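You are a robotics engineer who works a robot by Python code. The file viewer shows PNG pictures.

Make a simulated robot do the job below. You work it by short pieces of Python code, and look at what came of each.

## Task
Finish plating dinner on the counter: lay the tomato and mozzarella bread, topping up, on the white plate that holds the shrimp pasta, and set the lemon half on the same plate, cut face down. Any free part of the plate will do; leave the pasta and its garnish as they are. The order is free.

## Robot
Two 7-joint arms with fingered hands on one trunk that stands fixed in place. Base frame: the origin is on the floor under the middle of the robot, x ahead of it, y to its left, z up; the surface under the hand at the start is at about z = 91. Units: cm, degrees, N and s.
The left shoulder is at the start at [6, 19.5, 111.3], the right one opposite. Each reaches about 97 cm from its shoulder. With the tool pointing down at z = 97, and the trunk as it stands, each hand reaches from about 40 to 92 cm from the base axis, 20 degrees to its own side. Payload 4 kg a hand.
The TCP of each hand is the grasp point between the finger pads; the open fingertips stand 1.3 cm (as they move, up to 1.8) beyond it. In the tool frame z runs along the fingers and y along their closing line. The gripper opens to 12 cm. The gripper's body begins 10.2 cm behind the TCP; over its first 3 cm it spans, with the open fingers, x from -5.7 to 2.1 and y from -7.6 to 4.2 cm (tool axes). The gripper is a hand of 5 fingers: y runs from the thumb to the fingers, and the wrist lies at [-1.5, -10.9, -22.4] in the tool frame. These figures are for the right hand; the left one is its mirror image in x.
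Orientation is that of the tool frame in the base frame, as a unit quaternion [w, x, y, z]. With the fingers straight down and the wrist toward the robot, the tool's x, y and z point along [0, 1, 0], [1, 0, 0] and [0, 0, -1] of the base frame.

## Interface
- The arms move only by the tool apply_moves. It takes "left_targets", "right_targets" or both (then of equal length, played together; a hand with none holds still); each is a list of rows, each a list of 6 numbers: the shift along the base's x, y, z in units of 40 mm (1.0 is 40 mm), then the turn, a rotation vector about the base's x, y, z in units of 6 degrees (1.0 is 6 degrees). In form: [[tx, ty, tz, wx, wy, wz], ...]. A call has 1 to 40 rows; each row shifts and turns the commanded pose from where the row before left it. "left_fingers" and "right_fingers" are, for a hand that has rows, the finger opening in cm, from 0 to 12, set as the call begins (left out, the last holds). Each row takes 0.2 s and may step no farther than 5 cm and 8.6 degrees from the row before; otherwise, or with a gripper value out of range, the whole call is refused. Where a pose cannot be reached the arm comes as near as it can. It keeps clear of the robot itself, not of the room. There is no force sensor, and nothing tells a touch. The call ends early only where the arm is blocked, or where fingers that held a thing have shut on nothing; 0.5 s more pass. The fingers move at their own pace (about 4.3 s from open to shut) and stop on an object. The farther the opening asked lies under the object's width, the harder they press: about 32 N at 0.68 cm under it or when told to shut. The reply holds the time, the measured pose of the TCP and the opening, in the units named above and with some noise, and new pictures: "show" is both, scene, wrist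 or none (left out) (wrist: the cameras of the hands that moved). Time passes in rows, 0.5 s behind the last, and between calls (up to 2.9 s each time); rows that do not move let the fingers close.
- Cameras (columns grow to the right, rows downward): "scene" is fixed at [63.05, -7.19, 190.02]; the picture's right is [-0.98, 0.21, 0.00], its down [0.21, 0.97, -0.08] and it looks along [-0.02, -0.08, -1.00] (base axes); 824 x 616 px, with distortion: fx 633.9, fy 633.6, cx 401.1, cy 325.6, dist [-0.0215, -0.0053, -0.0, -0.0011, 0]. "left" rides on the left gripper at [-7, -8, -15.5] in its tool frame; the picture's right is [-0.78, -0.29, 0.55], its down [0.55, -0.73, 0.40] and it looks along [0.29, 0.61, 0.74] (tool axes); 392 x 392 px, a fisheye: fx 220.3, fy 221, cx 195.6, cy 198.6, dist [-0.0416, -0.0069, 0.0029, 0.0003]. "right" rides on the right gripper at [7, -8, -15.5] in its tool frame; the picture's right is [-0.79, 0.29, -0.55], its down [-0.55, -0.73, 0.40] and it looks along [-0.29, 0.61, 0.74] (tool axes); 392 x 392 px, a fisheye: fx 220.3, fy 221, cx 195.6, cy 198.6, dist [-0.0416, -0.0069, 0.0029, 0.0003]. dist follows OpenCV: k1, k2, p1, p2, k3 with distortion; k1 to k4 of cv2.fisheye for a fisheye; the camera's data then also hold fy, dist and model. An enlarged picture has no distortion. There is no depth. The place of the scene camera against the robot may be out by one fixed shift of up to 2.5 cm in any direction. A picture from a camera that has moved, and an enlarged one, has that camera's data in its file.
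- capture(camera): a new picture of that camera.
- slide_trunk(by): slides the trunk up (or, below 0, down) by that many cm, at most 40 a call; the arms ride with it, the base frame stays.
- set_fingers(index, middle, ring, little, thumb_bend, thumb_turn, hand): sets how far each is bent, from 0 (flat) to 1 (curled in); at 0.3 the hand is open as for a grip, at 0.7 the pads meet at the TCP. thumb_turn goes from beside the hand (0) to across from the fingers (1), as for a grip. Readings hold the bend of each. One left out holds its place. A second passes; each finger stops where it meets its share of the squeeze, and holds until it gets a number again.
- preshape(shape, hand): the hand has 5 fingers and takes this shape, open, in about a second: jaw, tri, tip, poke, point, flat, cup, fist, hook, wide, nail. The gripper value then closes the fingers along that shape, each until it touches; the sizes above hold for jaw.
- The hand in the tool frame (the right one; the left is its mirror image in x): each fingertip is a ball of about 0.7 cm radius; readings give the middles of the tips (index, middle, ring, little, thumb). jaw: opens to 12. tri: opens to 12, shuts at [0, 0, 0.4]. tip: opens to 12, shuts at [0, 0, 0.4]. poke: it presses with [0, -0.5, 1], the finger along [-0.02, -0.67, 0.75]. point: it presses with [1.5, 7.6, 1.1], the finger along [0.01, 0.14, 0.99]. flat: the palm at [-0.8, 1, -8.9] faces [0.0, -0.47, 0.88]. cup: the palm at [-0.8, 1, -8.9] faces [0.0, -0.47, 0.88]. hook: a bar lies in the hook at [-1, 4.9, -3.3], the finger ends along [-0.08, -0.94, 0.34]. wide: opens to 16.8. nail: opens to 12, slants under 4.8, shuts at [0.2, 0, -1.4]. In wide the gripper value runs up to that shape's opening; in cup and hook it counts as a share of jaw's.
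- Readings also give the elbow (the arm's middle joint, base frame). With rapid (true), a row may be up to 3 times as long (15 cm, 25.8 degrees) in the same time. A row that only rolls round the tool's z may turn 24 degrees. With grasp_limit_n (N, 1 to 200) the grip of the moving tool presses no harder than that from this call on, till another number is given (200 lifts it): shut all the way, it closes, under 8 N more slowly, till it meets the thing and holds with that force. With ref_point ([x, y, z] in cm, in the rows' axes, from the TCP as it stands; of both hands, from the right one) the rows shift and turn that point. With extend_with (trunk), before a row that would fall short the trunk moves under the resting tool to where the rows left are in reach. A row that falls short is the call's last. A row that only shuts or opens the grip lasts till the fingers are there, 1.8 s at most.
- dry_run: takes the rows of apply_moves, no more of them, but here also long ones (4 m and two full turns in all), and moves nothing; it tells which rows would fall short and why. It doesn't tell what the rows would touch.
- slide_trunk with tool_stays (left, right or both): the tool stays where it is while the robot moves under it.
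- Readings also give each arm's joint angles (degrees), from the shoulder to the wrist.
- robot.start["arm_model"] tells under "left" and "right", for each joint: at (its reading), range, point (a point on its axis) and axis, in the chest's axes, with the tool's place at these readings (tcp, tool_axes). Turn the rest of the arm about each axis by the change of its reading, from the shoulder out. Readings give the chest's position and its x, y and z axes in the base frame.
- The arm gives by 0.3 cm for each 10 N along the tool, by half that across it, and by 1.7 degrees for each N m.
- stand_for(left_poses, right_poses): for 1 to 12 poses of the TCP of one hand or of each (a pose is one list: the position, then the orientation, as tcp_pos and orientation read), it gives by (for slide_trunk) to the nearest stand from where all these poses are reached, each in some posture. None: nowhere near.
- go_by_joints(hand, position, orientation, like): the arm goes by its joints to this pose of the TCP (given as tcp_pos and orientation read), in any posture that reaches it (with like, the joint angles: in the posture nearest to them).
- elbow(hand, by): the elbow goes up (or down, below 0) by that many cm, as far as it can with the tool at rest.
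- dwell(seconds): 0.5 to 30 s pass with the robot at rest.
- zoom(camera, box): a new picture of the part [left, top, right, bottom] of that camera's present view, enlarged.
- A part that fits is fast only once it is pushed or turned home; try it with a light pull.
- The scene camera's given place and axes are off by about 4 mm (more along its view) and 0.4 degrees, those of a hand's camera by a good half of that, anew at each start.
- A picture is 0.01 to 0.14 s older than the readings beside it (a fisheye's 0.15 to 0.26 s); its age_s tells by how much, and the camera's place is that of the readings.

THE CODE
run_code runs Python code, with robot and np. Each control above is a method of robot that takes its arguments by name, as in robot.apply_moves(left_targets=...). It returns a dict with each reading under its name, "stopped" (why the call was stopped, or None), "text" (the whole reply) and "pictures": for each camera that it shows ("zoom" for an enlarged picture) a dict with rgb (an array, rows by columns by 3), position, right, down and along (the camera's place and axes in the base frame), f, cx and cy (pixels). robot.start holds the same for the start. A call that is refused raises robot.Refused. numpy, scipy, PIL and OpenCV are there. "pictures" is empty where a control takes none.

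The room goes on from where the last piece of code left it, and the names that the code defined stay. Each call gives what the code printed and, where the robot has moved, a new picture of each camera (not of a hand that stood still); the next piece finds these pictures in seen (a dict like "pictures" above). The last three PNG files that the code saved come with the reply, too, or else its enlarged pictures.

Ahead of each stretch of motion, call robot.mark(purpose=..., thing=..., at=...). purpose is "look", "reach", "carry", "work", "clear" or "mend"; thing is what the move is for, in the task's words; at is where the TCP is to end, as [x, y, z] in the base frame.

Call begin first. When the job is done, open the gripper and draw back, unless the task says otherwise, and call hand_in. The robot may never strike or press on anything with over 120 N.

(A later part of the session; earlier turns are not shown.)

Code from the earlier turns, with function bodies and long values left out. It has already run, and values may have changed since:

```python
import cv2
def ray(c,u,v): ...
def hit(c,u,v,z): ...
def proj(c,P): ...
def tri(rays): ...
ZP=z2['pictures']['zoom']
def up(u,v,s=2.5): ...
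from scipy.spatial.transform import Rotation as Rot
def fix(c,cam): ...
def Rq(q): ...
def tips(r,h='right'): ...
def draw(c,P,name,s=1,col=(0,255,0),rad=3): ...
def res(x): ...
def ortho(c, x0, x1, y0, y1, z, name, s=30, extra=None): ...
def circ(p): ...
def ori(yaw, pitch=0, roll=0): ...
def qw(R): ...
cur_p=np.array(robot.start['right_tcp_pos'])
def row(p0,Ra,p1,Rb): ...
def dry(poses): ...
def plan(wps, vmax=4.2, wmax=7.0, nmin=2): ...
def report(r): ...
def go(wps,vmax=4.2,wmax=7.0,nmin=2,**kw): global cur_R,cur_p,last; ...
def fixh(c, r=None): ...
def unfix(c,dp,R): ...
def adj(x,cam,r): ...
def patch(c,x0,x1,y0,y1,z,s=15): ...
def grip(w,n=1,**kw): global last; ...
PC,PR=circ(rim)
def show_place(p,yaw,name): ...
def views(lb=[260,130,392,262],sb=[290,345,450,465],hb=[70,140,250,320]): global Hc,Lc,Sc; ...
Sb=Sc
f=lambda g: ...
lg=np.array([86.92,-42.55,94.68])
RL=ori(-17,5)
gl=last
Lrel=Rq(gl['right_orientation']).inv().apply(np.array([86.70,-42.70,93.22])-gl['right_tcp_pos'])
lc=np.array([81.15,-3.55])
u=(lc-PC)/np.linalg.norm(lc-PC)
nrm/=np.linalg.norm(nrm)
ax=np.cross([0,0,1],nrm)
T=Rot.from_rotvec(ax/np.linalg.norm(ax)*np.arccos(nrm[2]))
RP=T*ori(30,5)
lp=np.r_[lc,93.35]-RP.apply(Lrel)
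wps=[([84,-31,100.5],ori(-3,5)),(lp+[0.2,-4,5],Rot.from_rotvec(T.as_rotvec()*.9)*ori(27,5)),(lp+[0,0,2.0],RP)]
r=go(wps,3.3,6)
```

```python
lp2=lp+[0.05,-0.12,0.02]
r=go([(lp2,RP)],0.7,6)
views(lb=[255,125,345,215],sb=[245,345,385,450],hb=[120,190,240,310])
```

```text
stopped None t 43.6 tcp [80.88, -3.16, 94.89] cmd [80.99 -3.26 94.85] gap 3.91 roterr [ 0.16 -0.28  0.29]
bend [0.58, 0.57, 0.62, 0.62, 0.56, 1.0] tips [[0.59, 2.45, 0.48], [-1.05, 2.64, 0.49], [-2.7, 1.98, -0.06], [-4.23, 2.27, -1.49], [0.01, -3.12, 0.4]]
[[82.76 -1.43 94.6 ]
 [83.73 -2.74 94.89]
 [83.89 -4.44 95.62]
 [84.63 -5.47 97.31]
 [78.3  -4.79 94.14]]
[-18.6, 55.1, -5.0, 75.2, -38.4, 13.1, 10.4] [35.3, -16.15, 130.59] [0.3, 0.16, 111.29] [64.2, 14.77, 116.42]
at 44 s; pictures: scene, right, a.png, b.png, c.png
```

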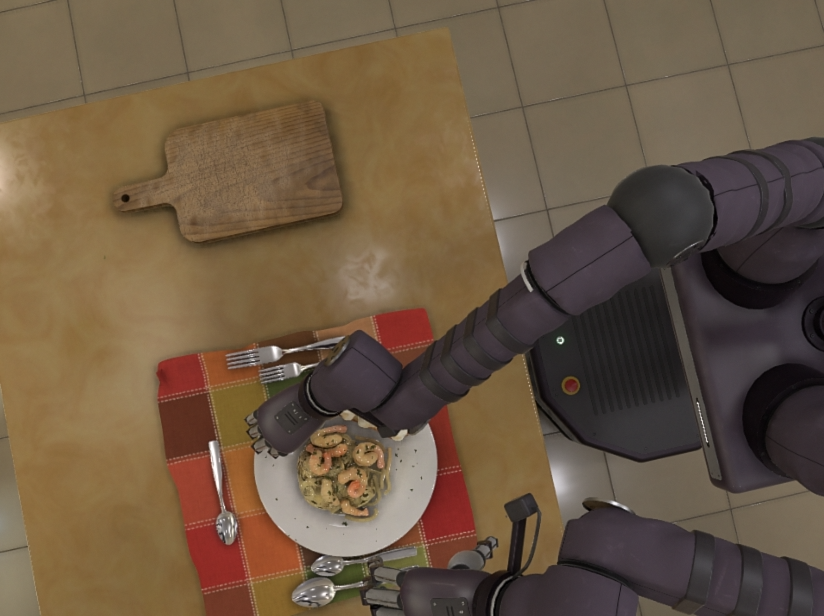

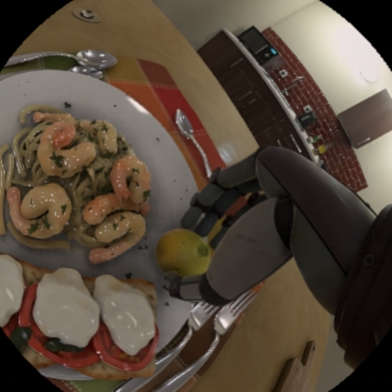

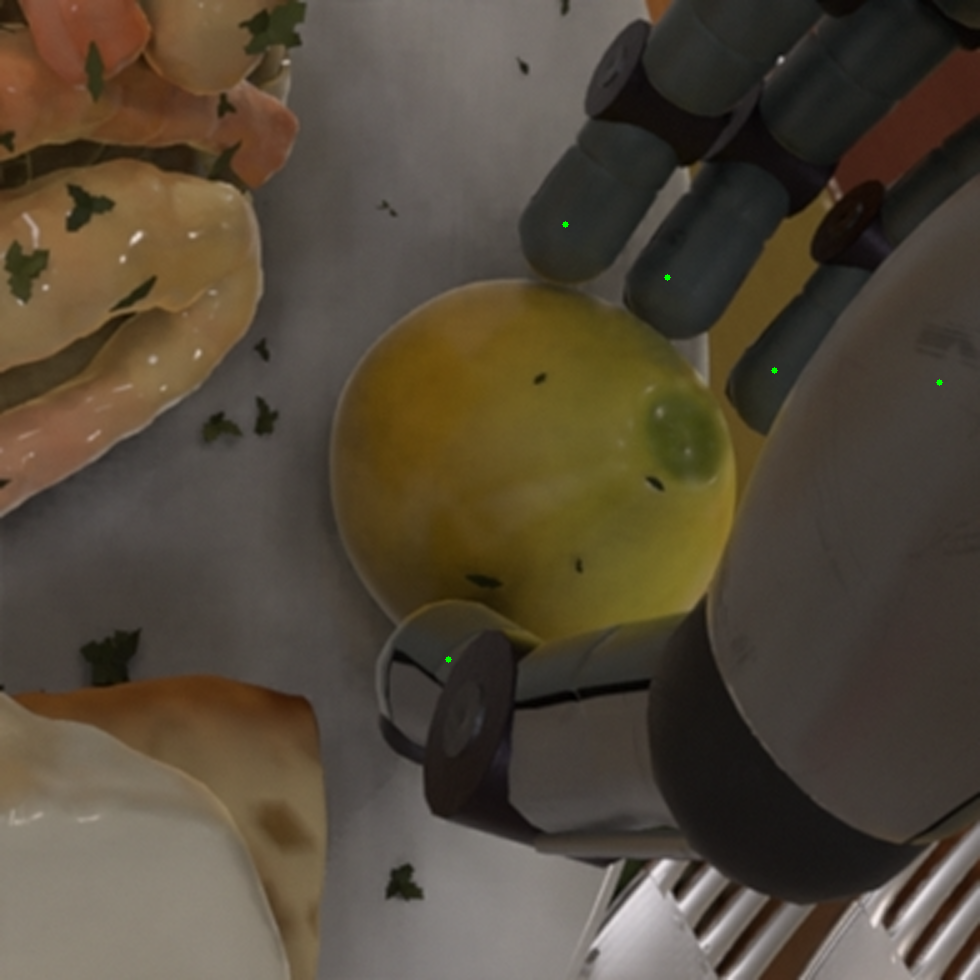

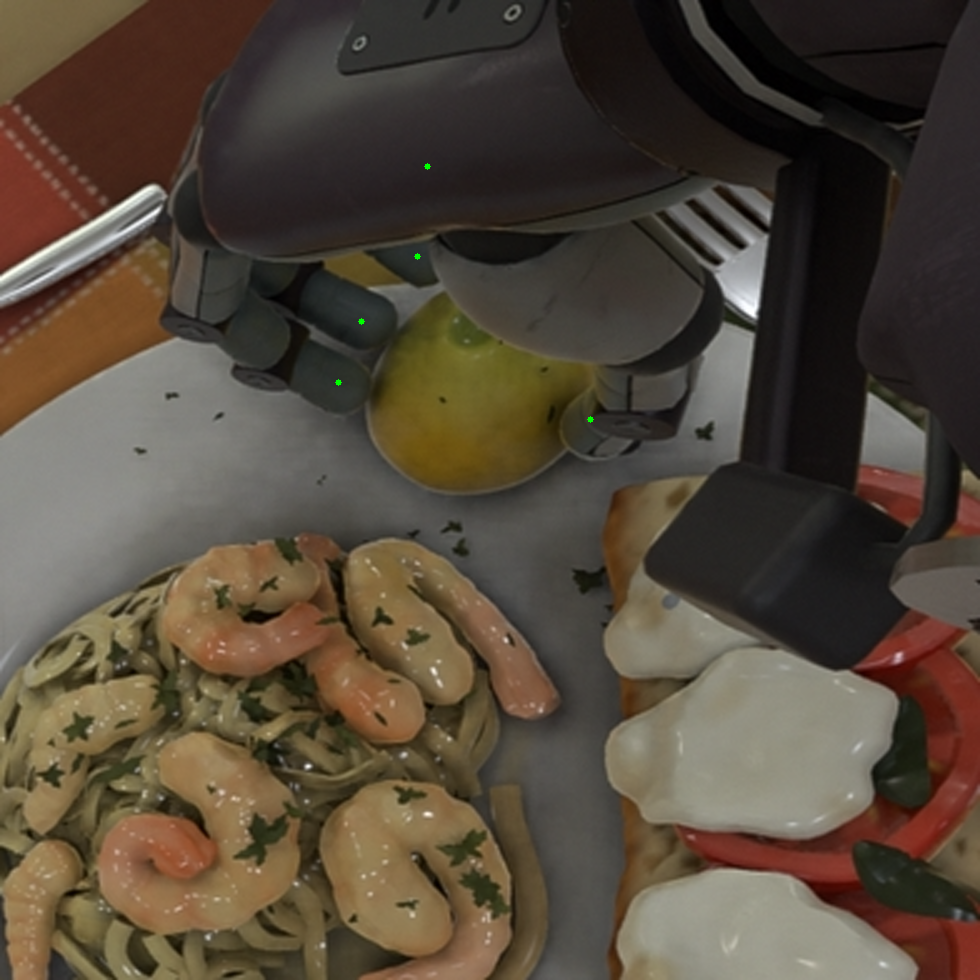

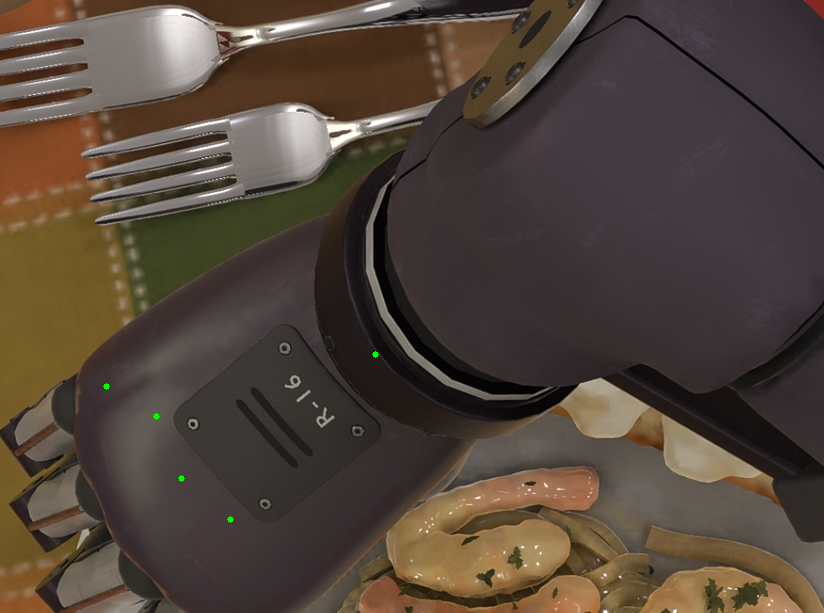

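```python
end=np.array([66,-22,110.])
robot.mark(purpose='clear',thing='lemon half',at=end.tolist())
r=grip(6.3,1)
if not r['stopped'] and r['right_finger_gap']>5.9:
    up1=cur_p+nrm*4.5
    r=go([(up1,RP),(up1+[-1,-1.5,4],ori(27,4,-5)),(end,ori(8))],3.8,6)
views(lb=[220,130,370,280],sb=[230,350,460,570],hb=[0,60,160,220])
```

```text
stopped None t 44.6 tcp [80.9, -3.18, 94.89] cmd [80.99 -3.26 94.85] gap 6.47 roterr [ 0.08 -0.22  0.18]
bend [0.49, 0.49, 0.49, 0.49, 0.48, 1.0] tips [[0.71, 3.85, 0.53], [-1.09, 3.91, 0.44], [-2.83, 3.84, -0.01], [-4.32, 4.18, -1.44], [0.05, -3.9, 0.24]]
[[83.92 -0.64 94.69]
 [84.84 -2.14 95.08]
 [85.56 -3.62 95.81]
 [86.32 -4.6  97.49]
 [77.6  -5.16 94.2 ]]
[-18.5, 55.1, -5.0, 75.2, -38.4, 13.1, 10.4] [35.4, -16.67, 130.54] [0.3, 0.16, 111.28] [64.2, 14.76, 116.41]
stopped None t 47.9 tcp [65.83, -21.98, 110.05] cmd [ 66. -22. 110.] gap 6.47 roterr [0.16 0.01 0.11]
bend [0.49, 0.49, 0.49, 0.49, 0.48, 1.0] tips [[0.68, 3.83, 0.39], [-1.09, 3.91, 0.44], [-2.83, 3.84, -0.01], [-4.32, 4.18, -1.44], [0.05, -3.9, 0.24]]
[[ 69.53 -20.77 109.66]
 [ 69.85 -22.51 109.61]
 [ 70.03 -24.24 110.05]
 [ 70.58 -25.67 111.48]
 [ 61.96 -22.48 109.81]]
[-14.5, 18.1, -6.8, 100.3, -29.6, 29.4, 15.7] [20.12, -27.6, 142.79] [0.22, -0.1, 111.24] [64.35, 14.7, 116.45]
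at 48 s; pictures: scene, right, a.png, b.png, c.png
```

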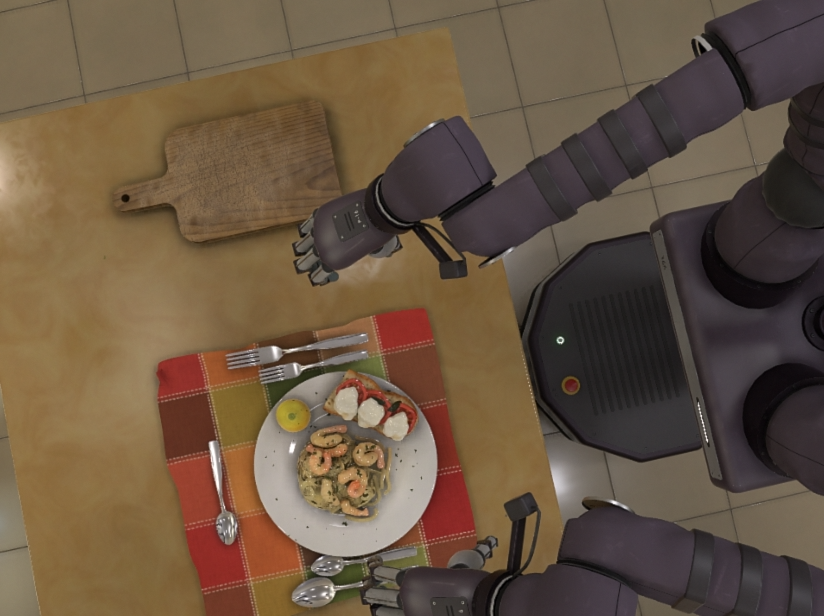

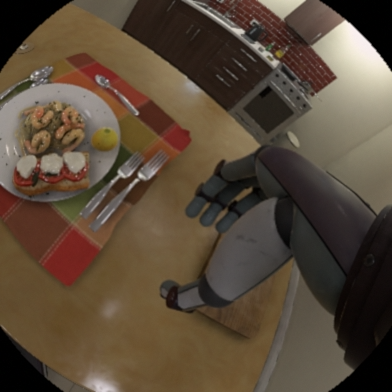

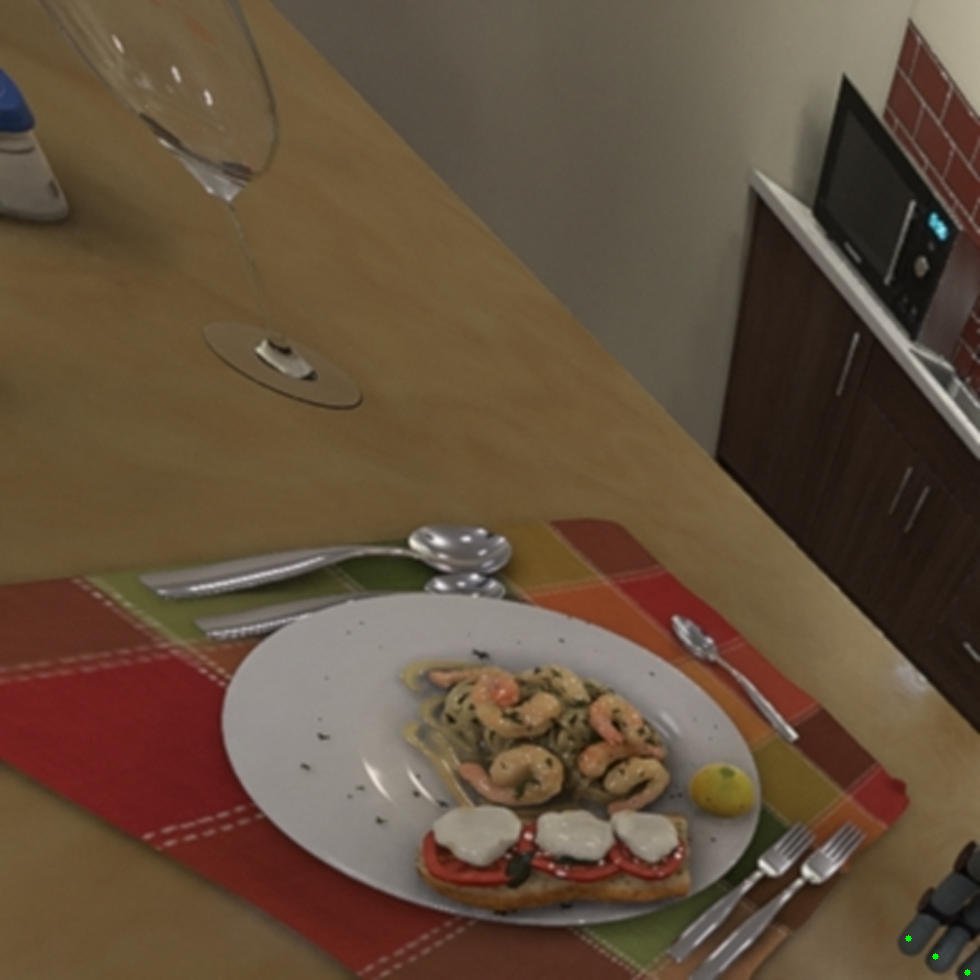

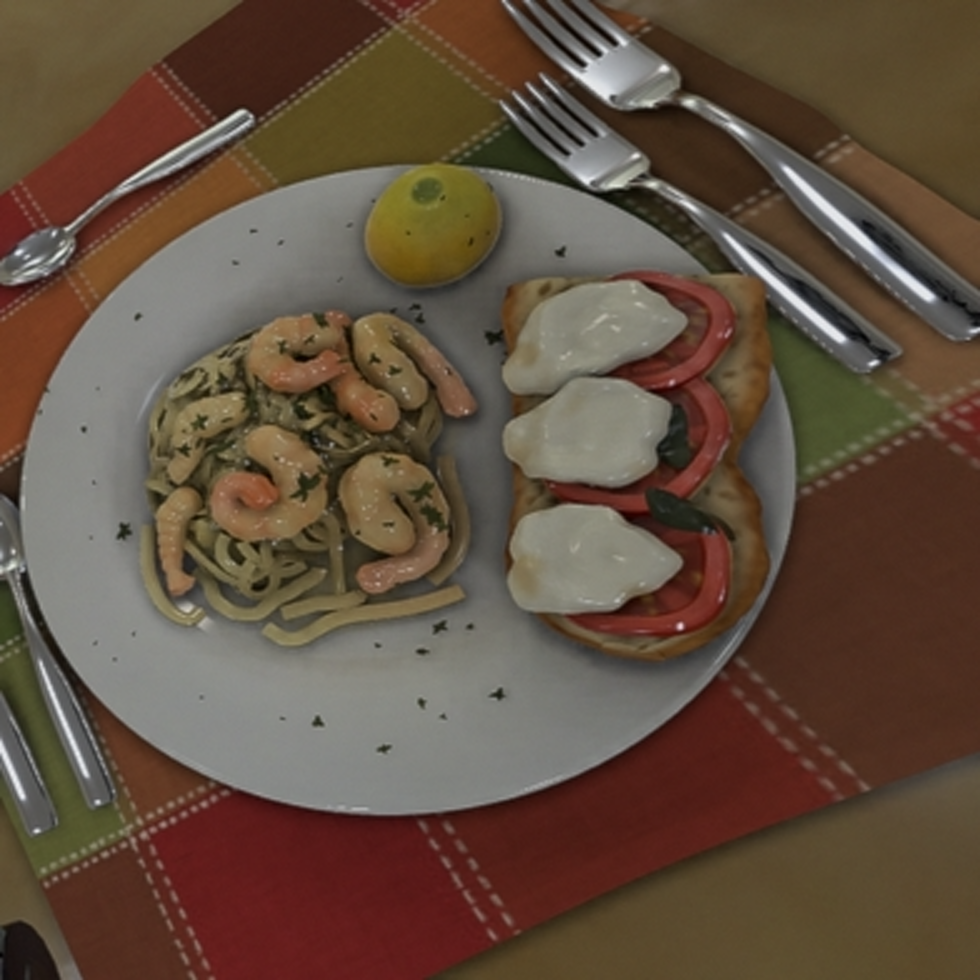

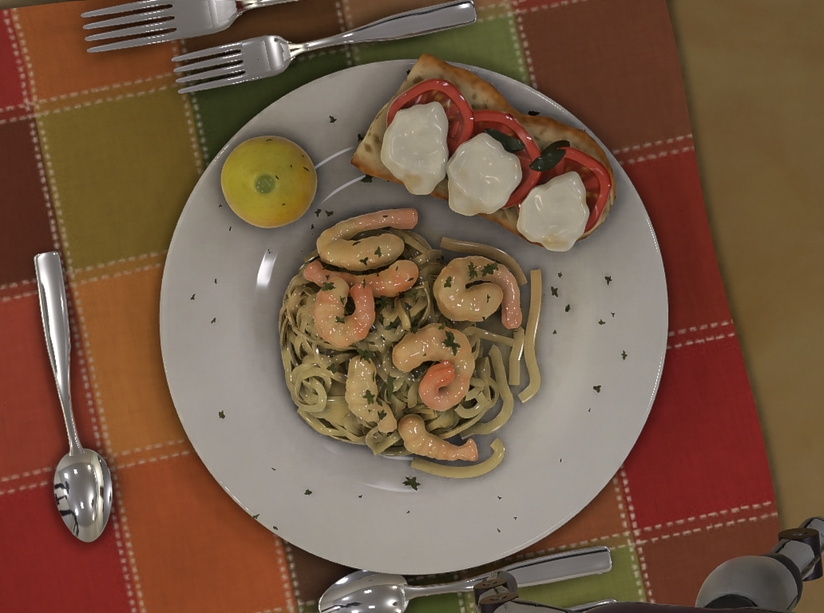

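```python
for pitch in (0,30,45,58):
    R=ori(-9,pitch);p=[105.9,-34.5,92.5]
    print(pitch,dry([(p,R)]).split('\n')[0],robot.stand_for(right_poses=[p+qw(R)])['text'])
Z=robot.zoom(camera='scene',box=[230,350,460,570])['pictures']['zoom']
gr=lambda c,b:c['rgb'][b[1]:b[3],b[0]:b[2]].mean(2).astype(np.float32)
for nme,ref,b in [('lemon',Sc,(215,130,322,235)),('bread',Sb,(370,70,610,250)),('pasta',ZP,(280,250,545,480))]:
    print(nme,cv2.phaseCorrelate(gr(ref,b),gr(Z,b)))
```

```text
0 right hand would fall short: row 1 (row 1: the arm is stretched; short by 21.0 cm and 8.0 degrees; no clear posture reaches the last pose from here; with extend_with the robot looks for a place from which the rows are in reach) by: None
30 right hand would fall short: row 1 (row 1: the arm is stretched; short by 11.2 cm and 9.0 degrees; no clear posture reaches the last pose from here; with extend_with the robot looks for a place from which the rows are in reach) by: None
45 right hand would fall short: row 1 (row 1: the arm is stretched; short by 7.5 cm and 8.0 degrees; no clear posture reaches the last pose from here; with extend_with the robot looks for a place from which the rows are in reach) by: None
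58 right hand would fall short: row 1 (row 1: the arm is stretched; short by 7.1 cm and 9.0 degrees; no clear posture reaches the last pose from here; with extend_with the robot looks for a place from which the rows are in reach) by: None
lemon ((0.005308035180746629, -0.013889983242954429), 1.0042114730806835)
bread ((-0.017941676538583806, -0.019105424781429292), 0.9827738503173545)
pasta ((-0.0524976617060986, 0.044286926976042196), 0.9608010347978568)
at 48 s; pictures: scene, 129_zoom.png
```

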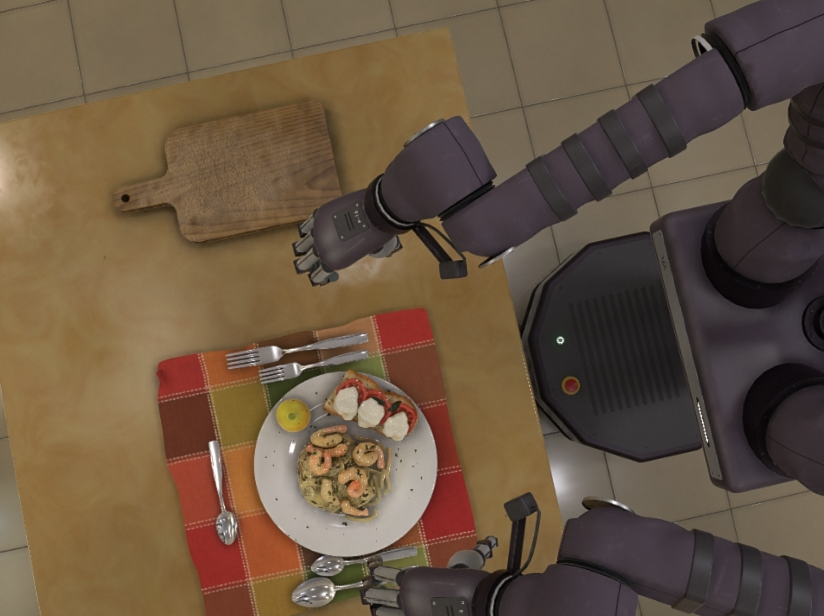

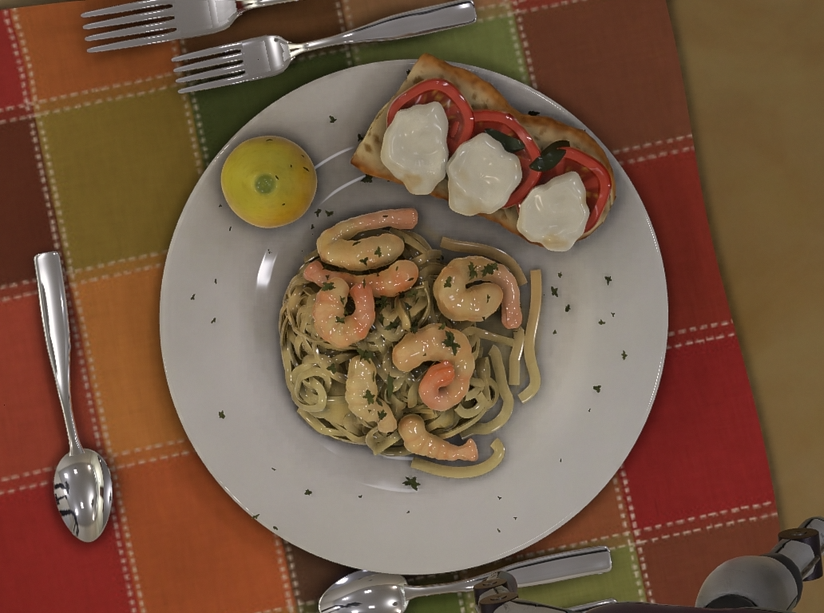

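Request:
hand_in()

```text
Handed in.
```

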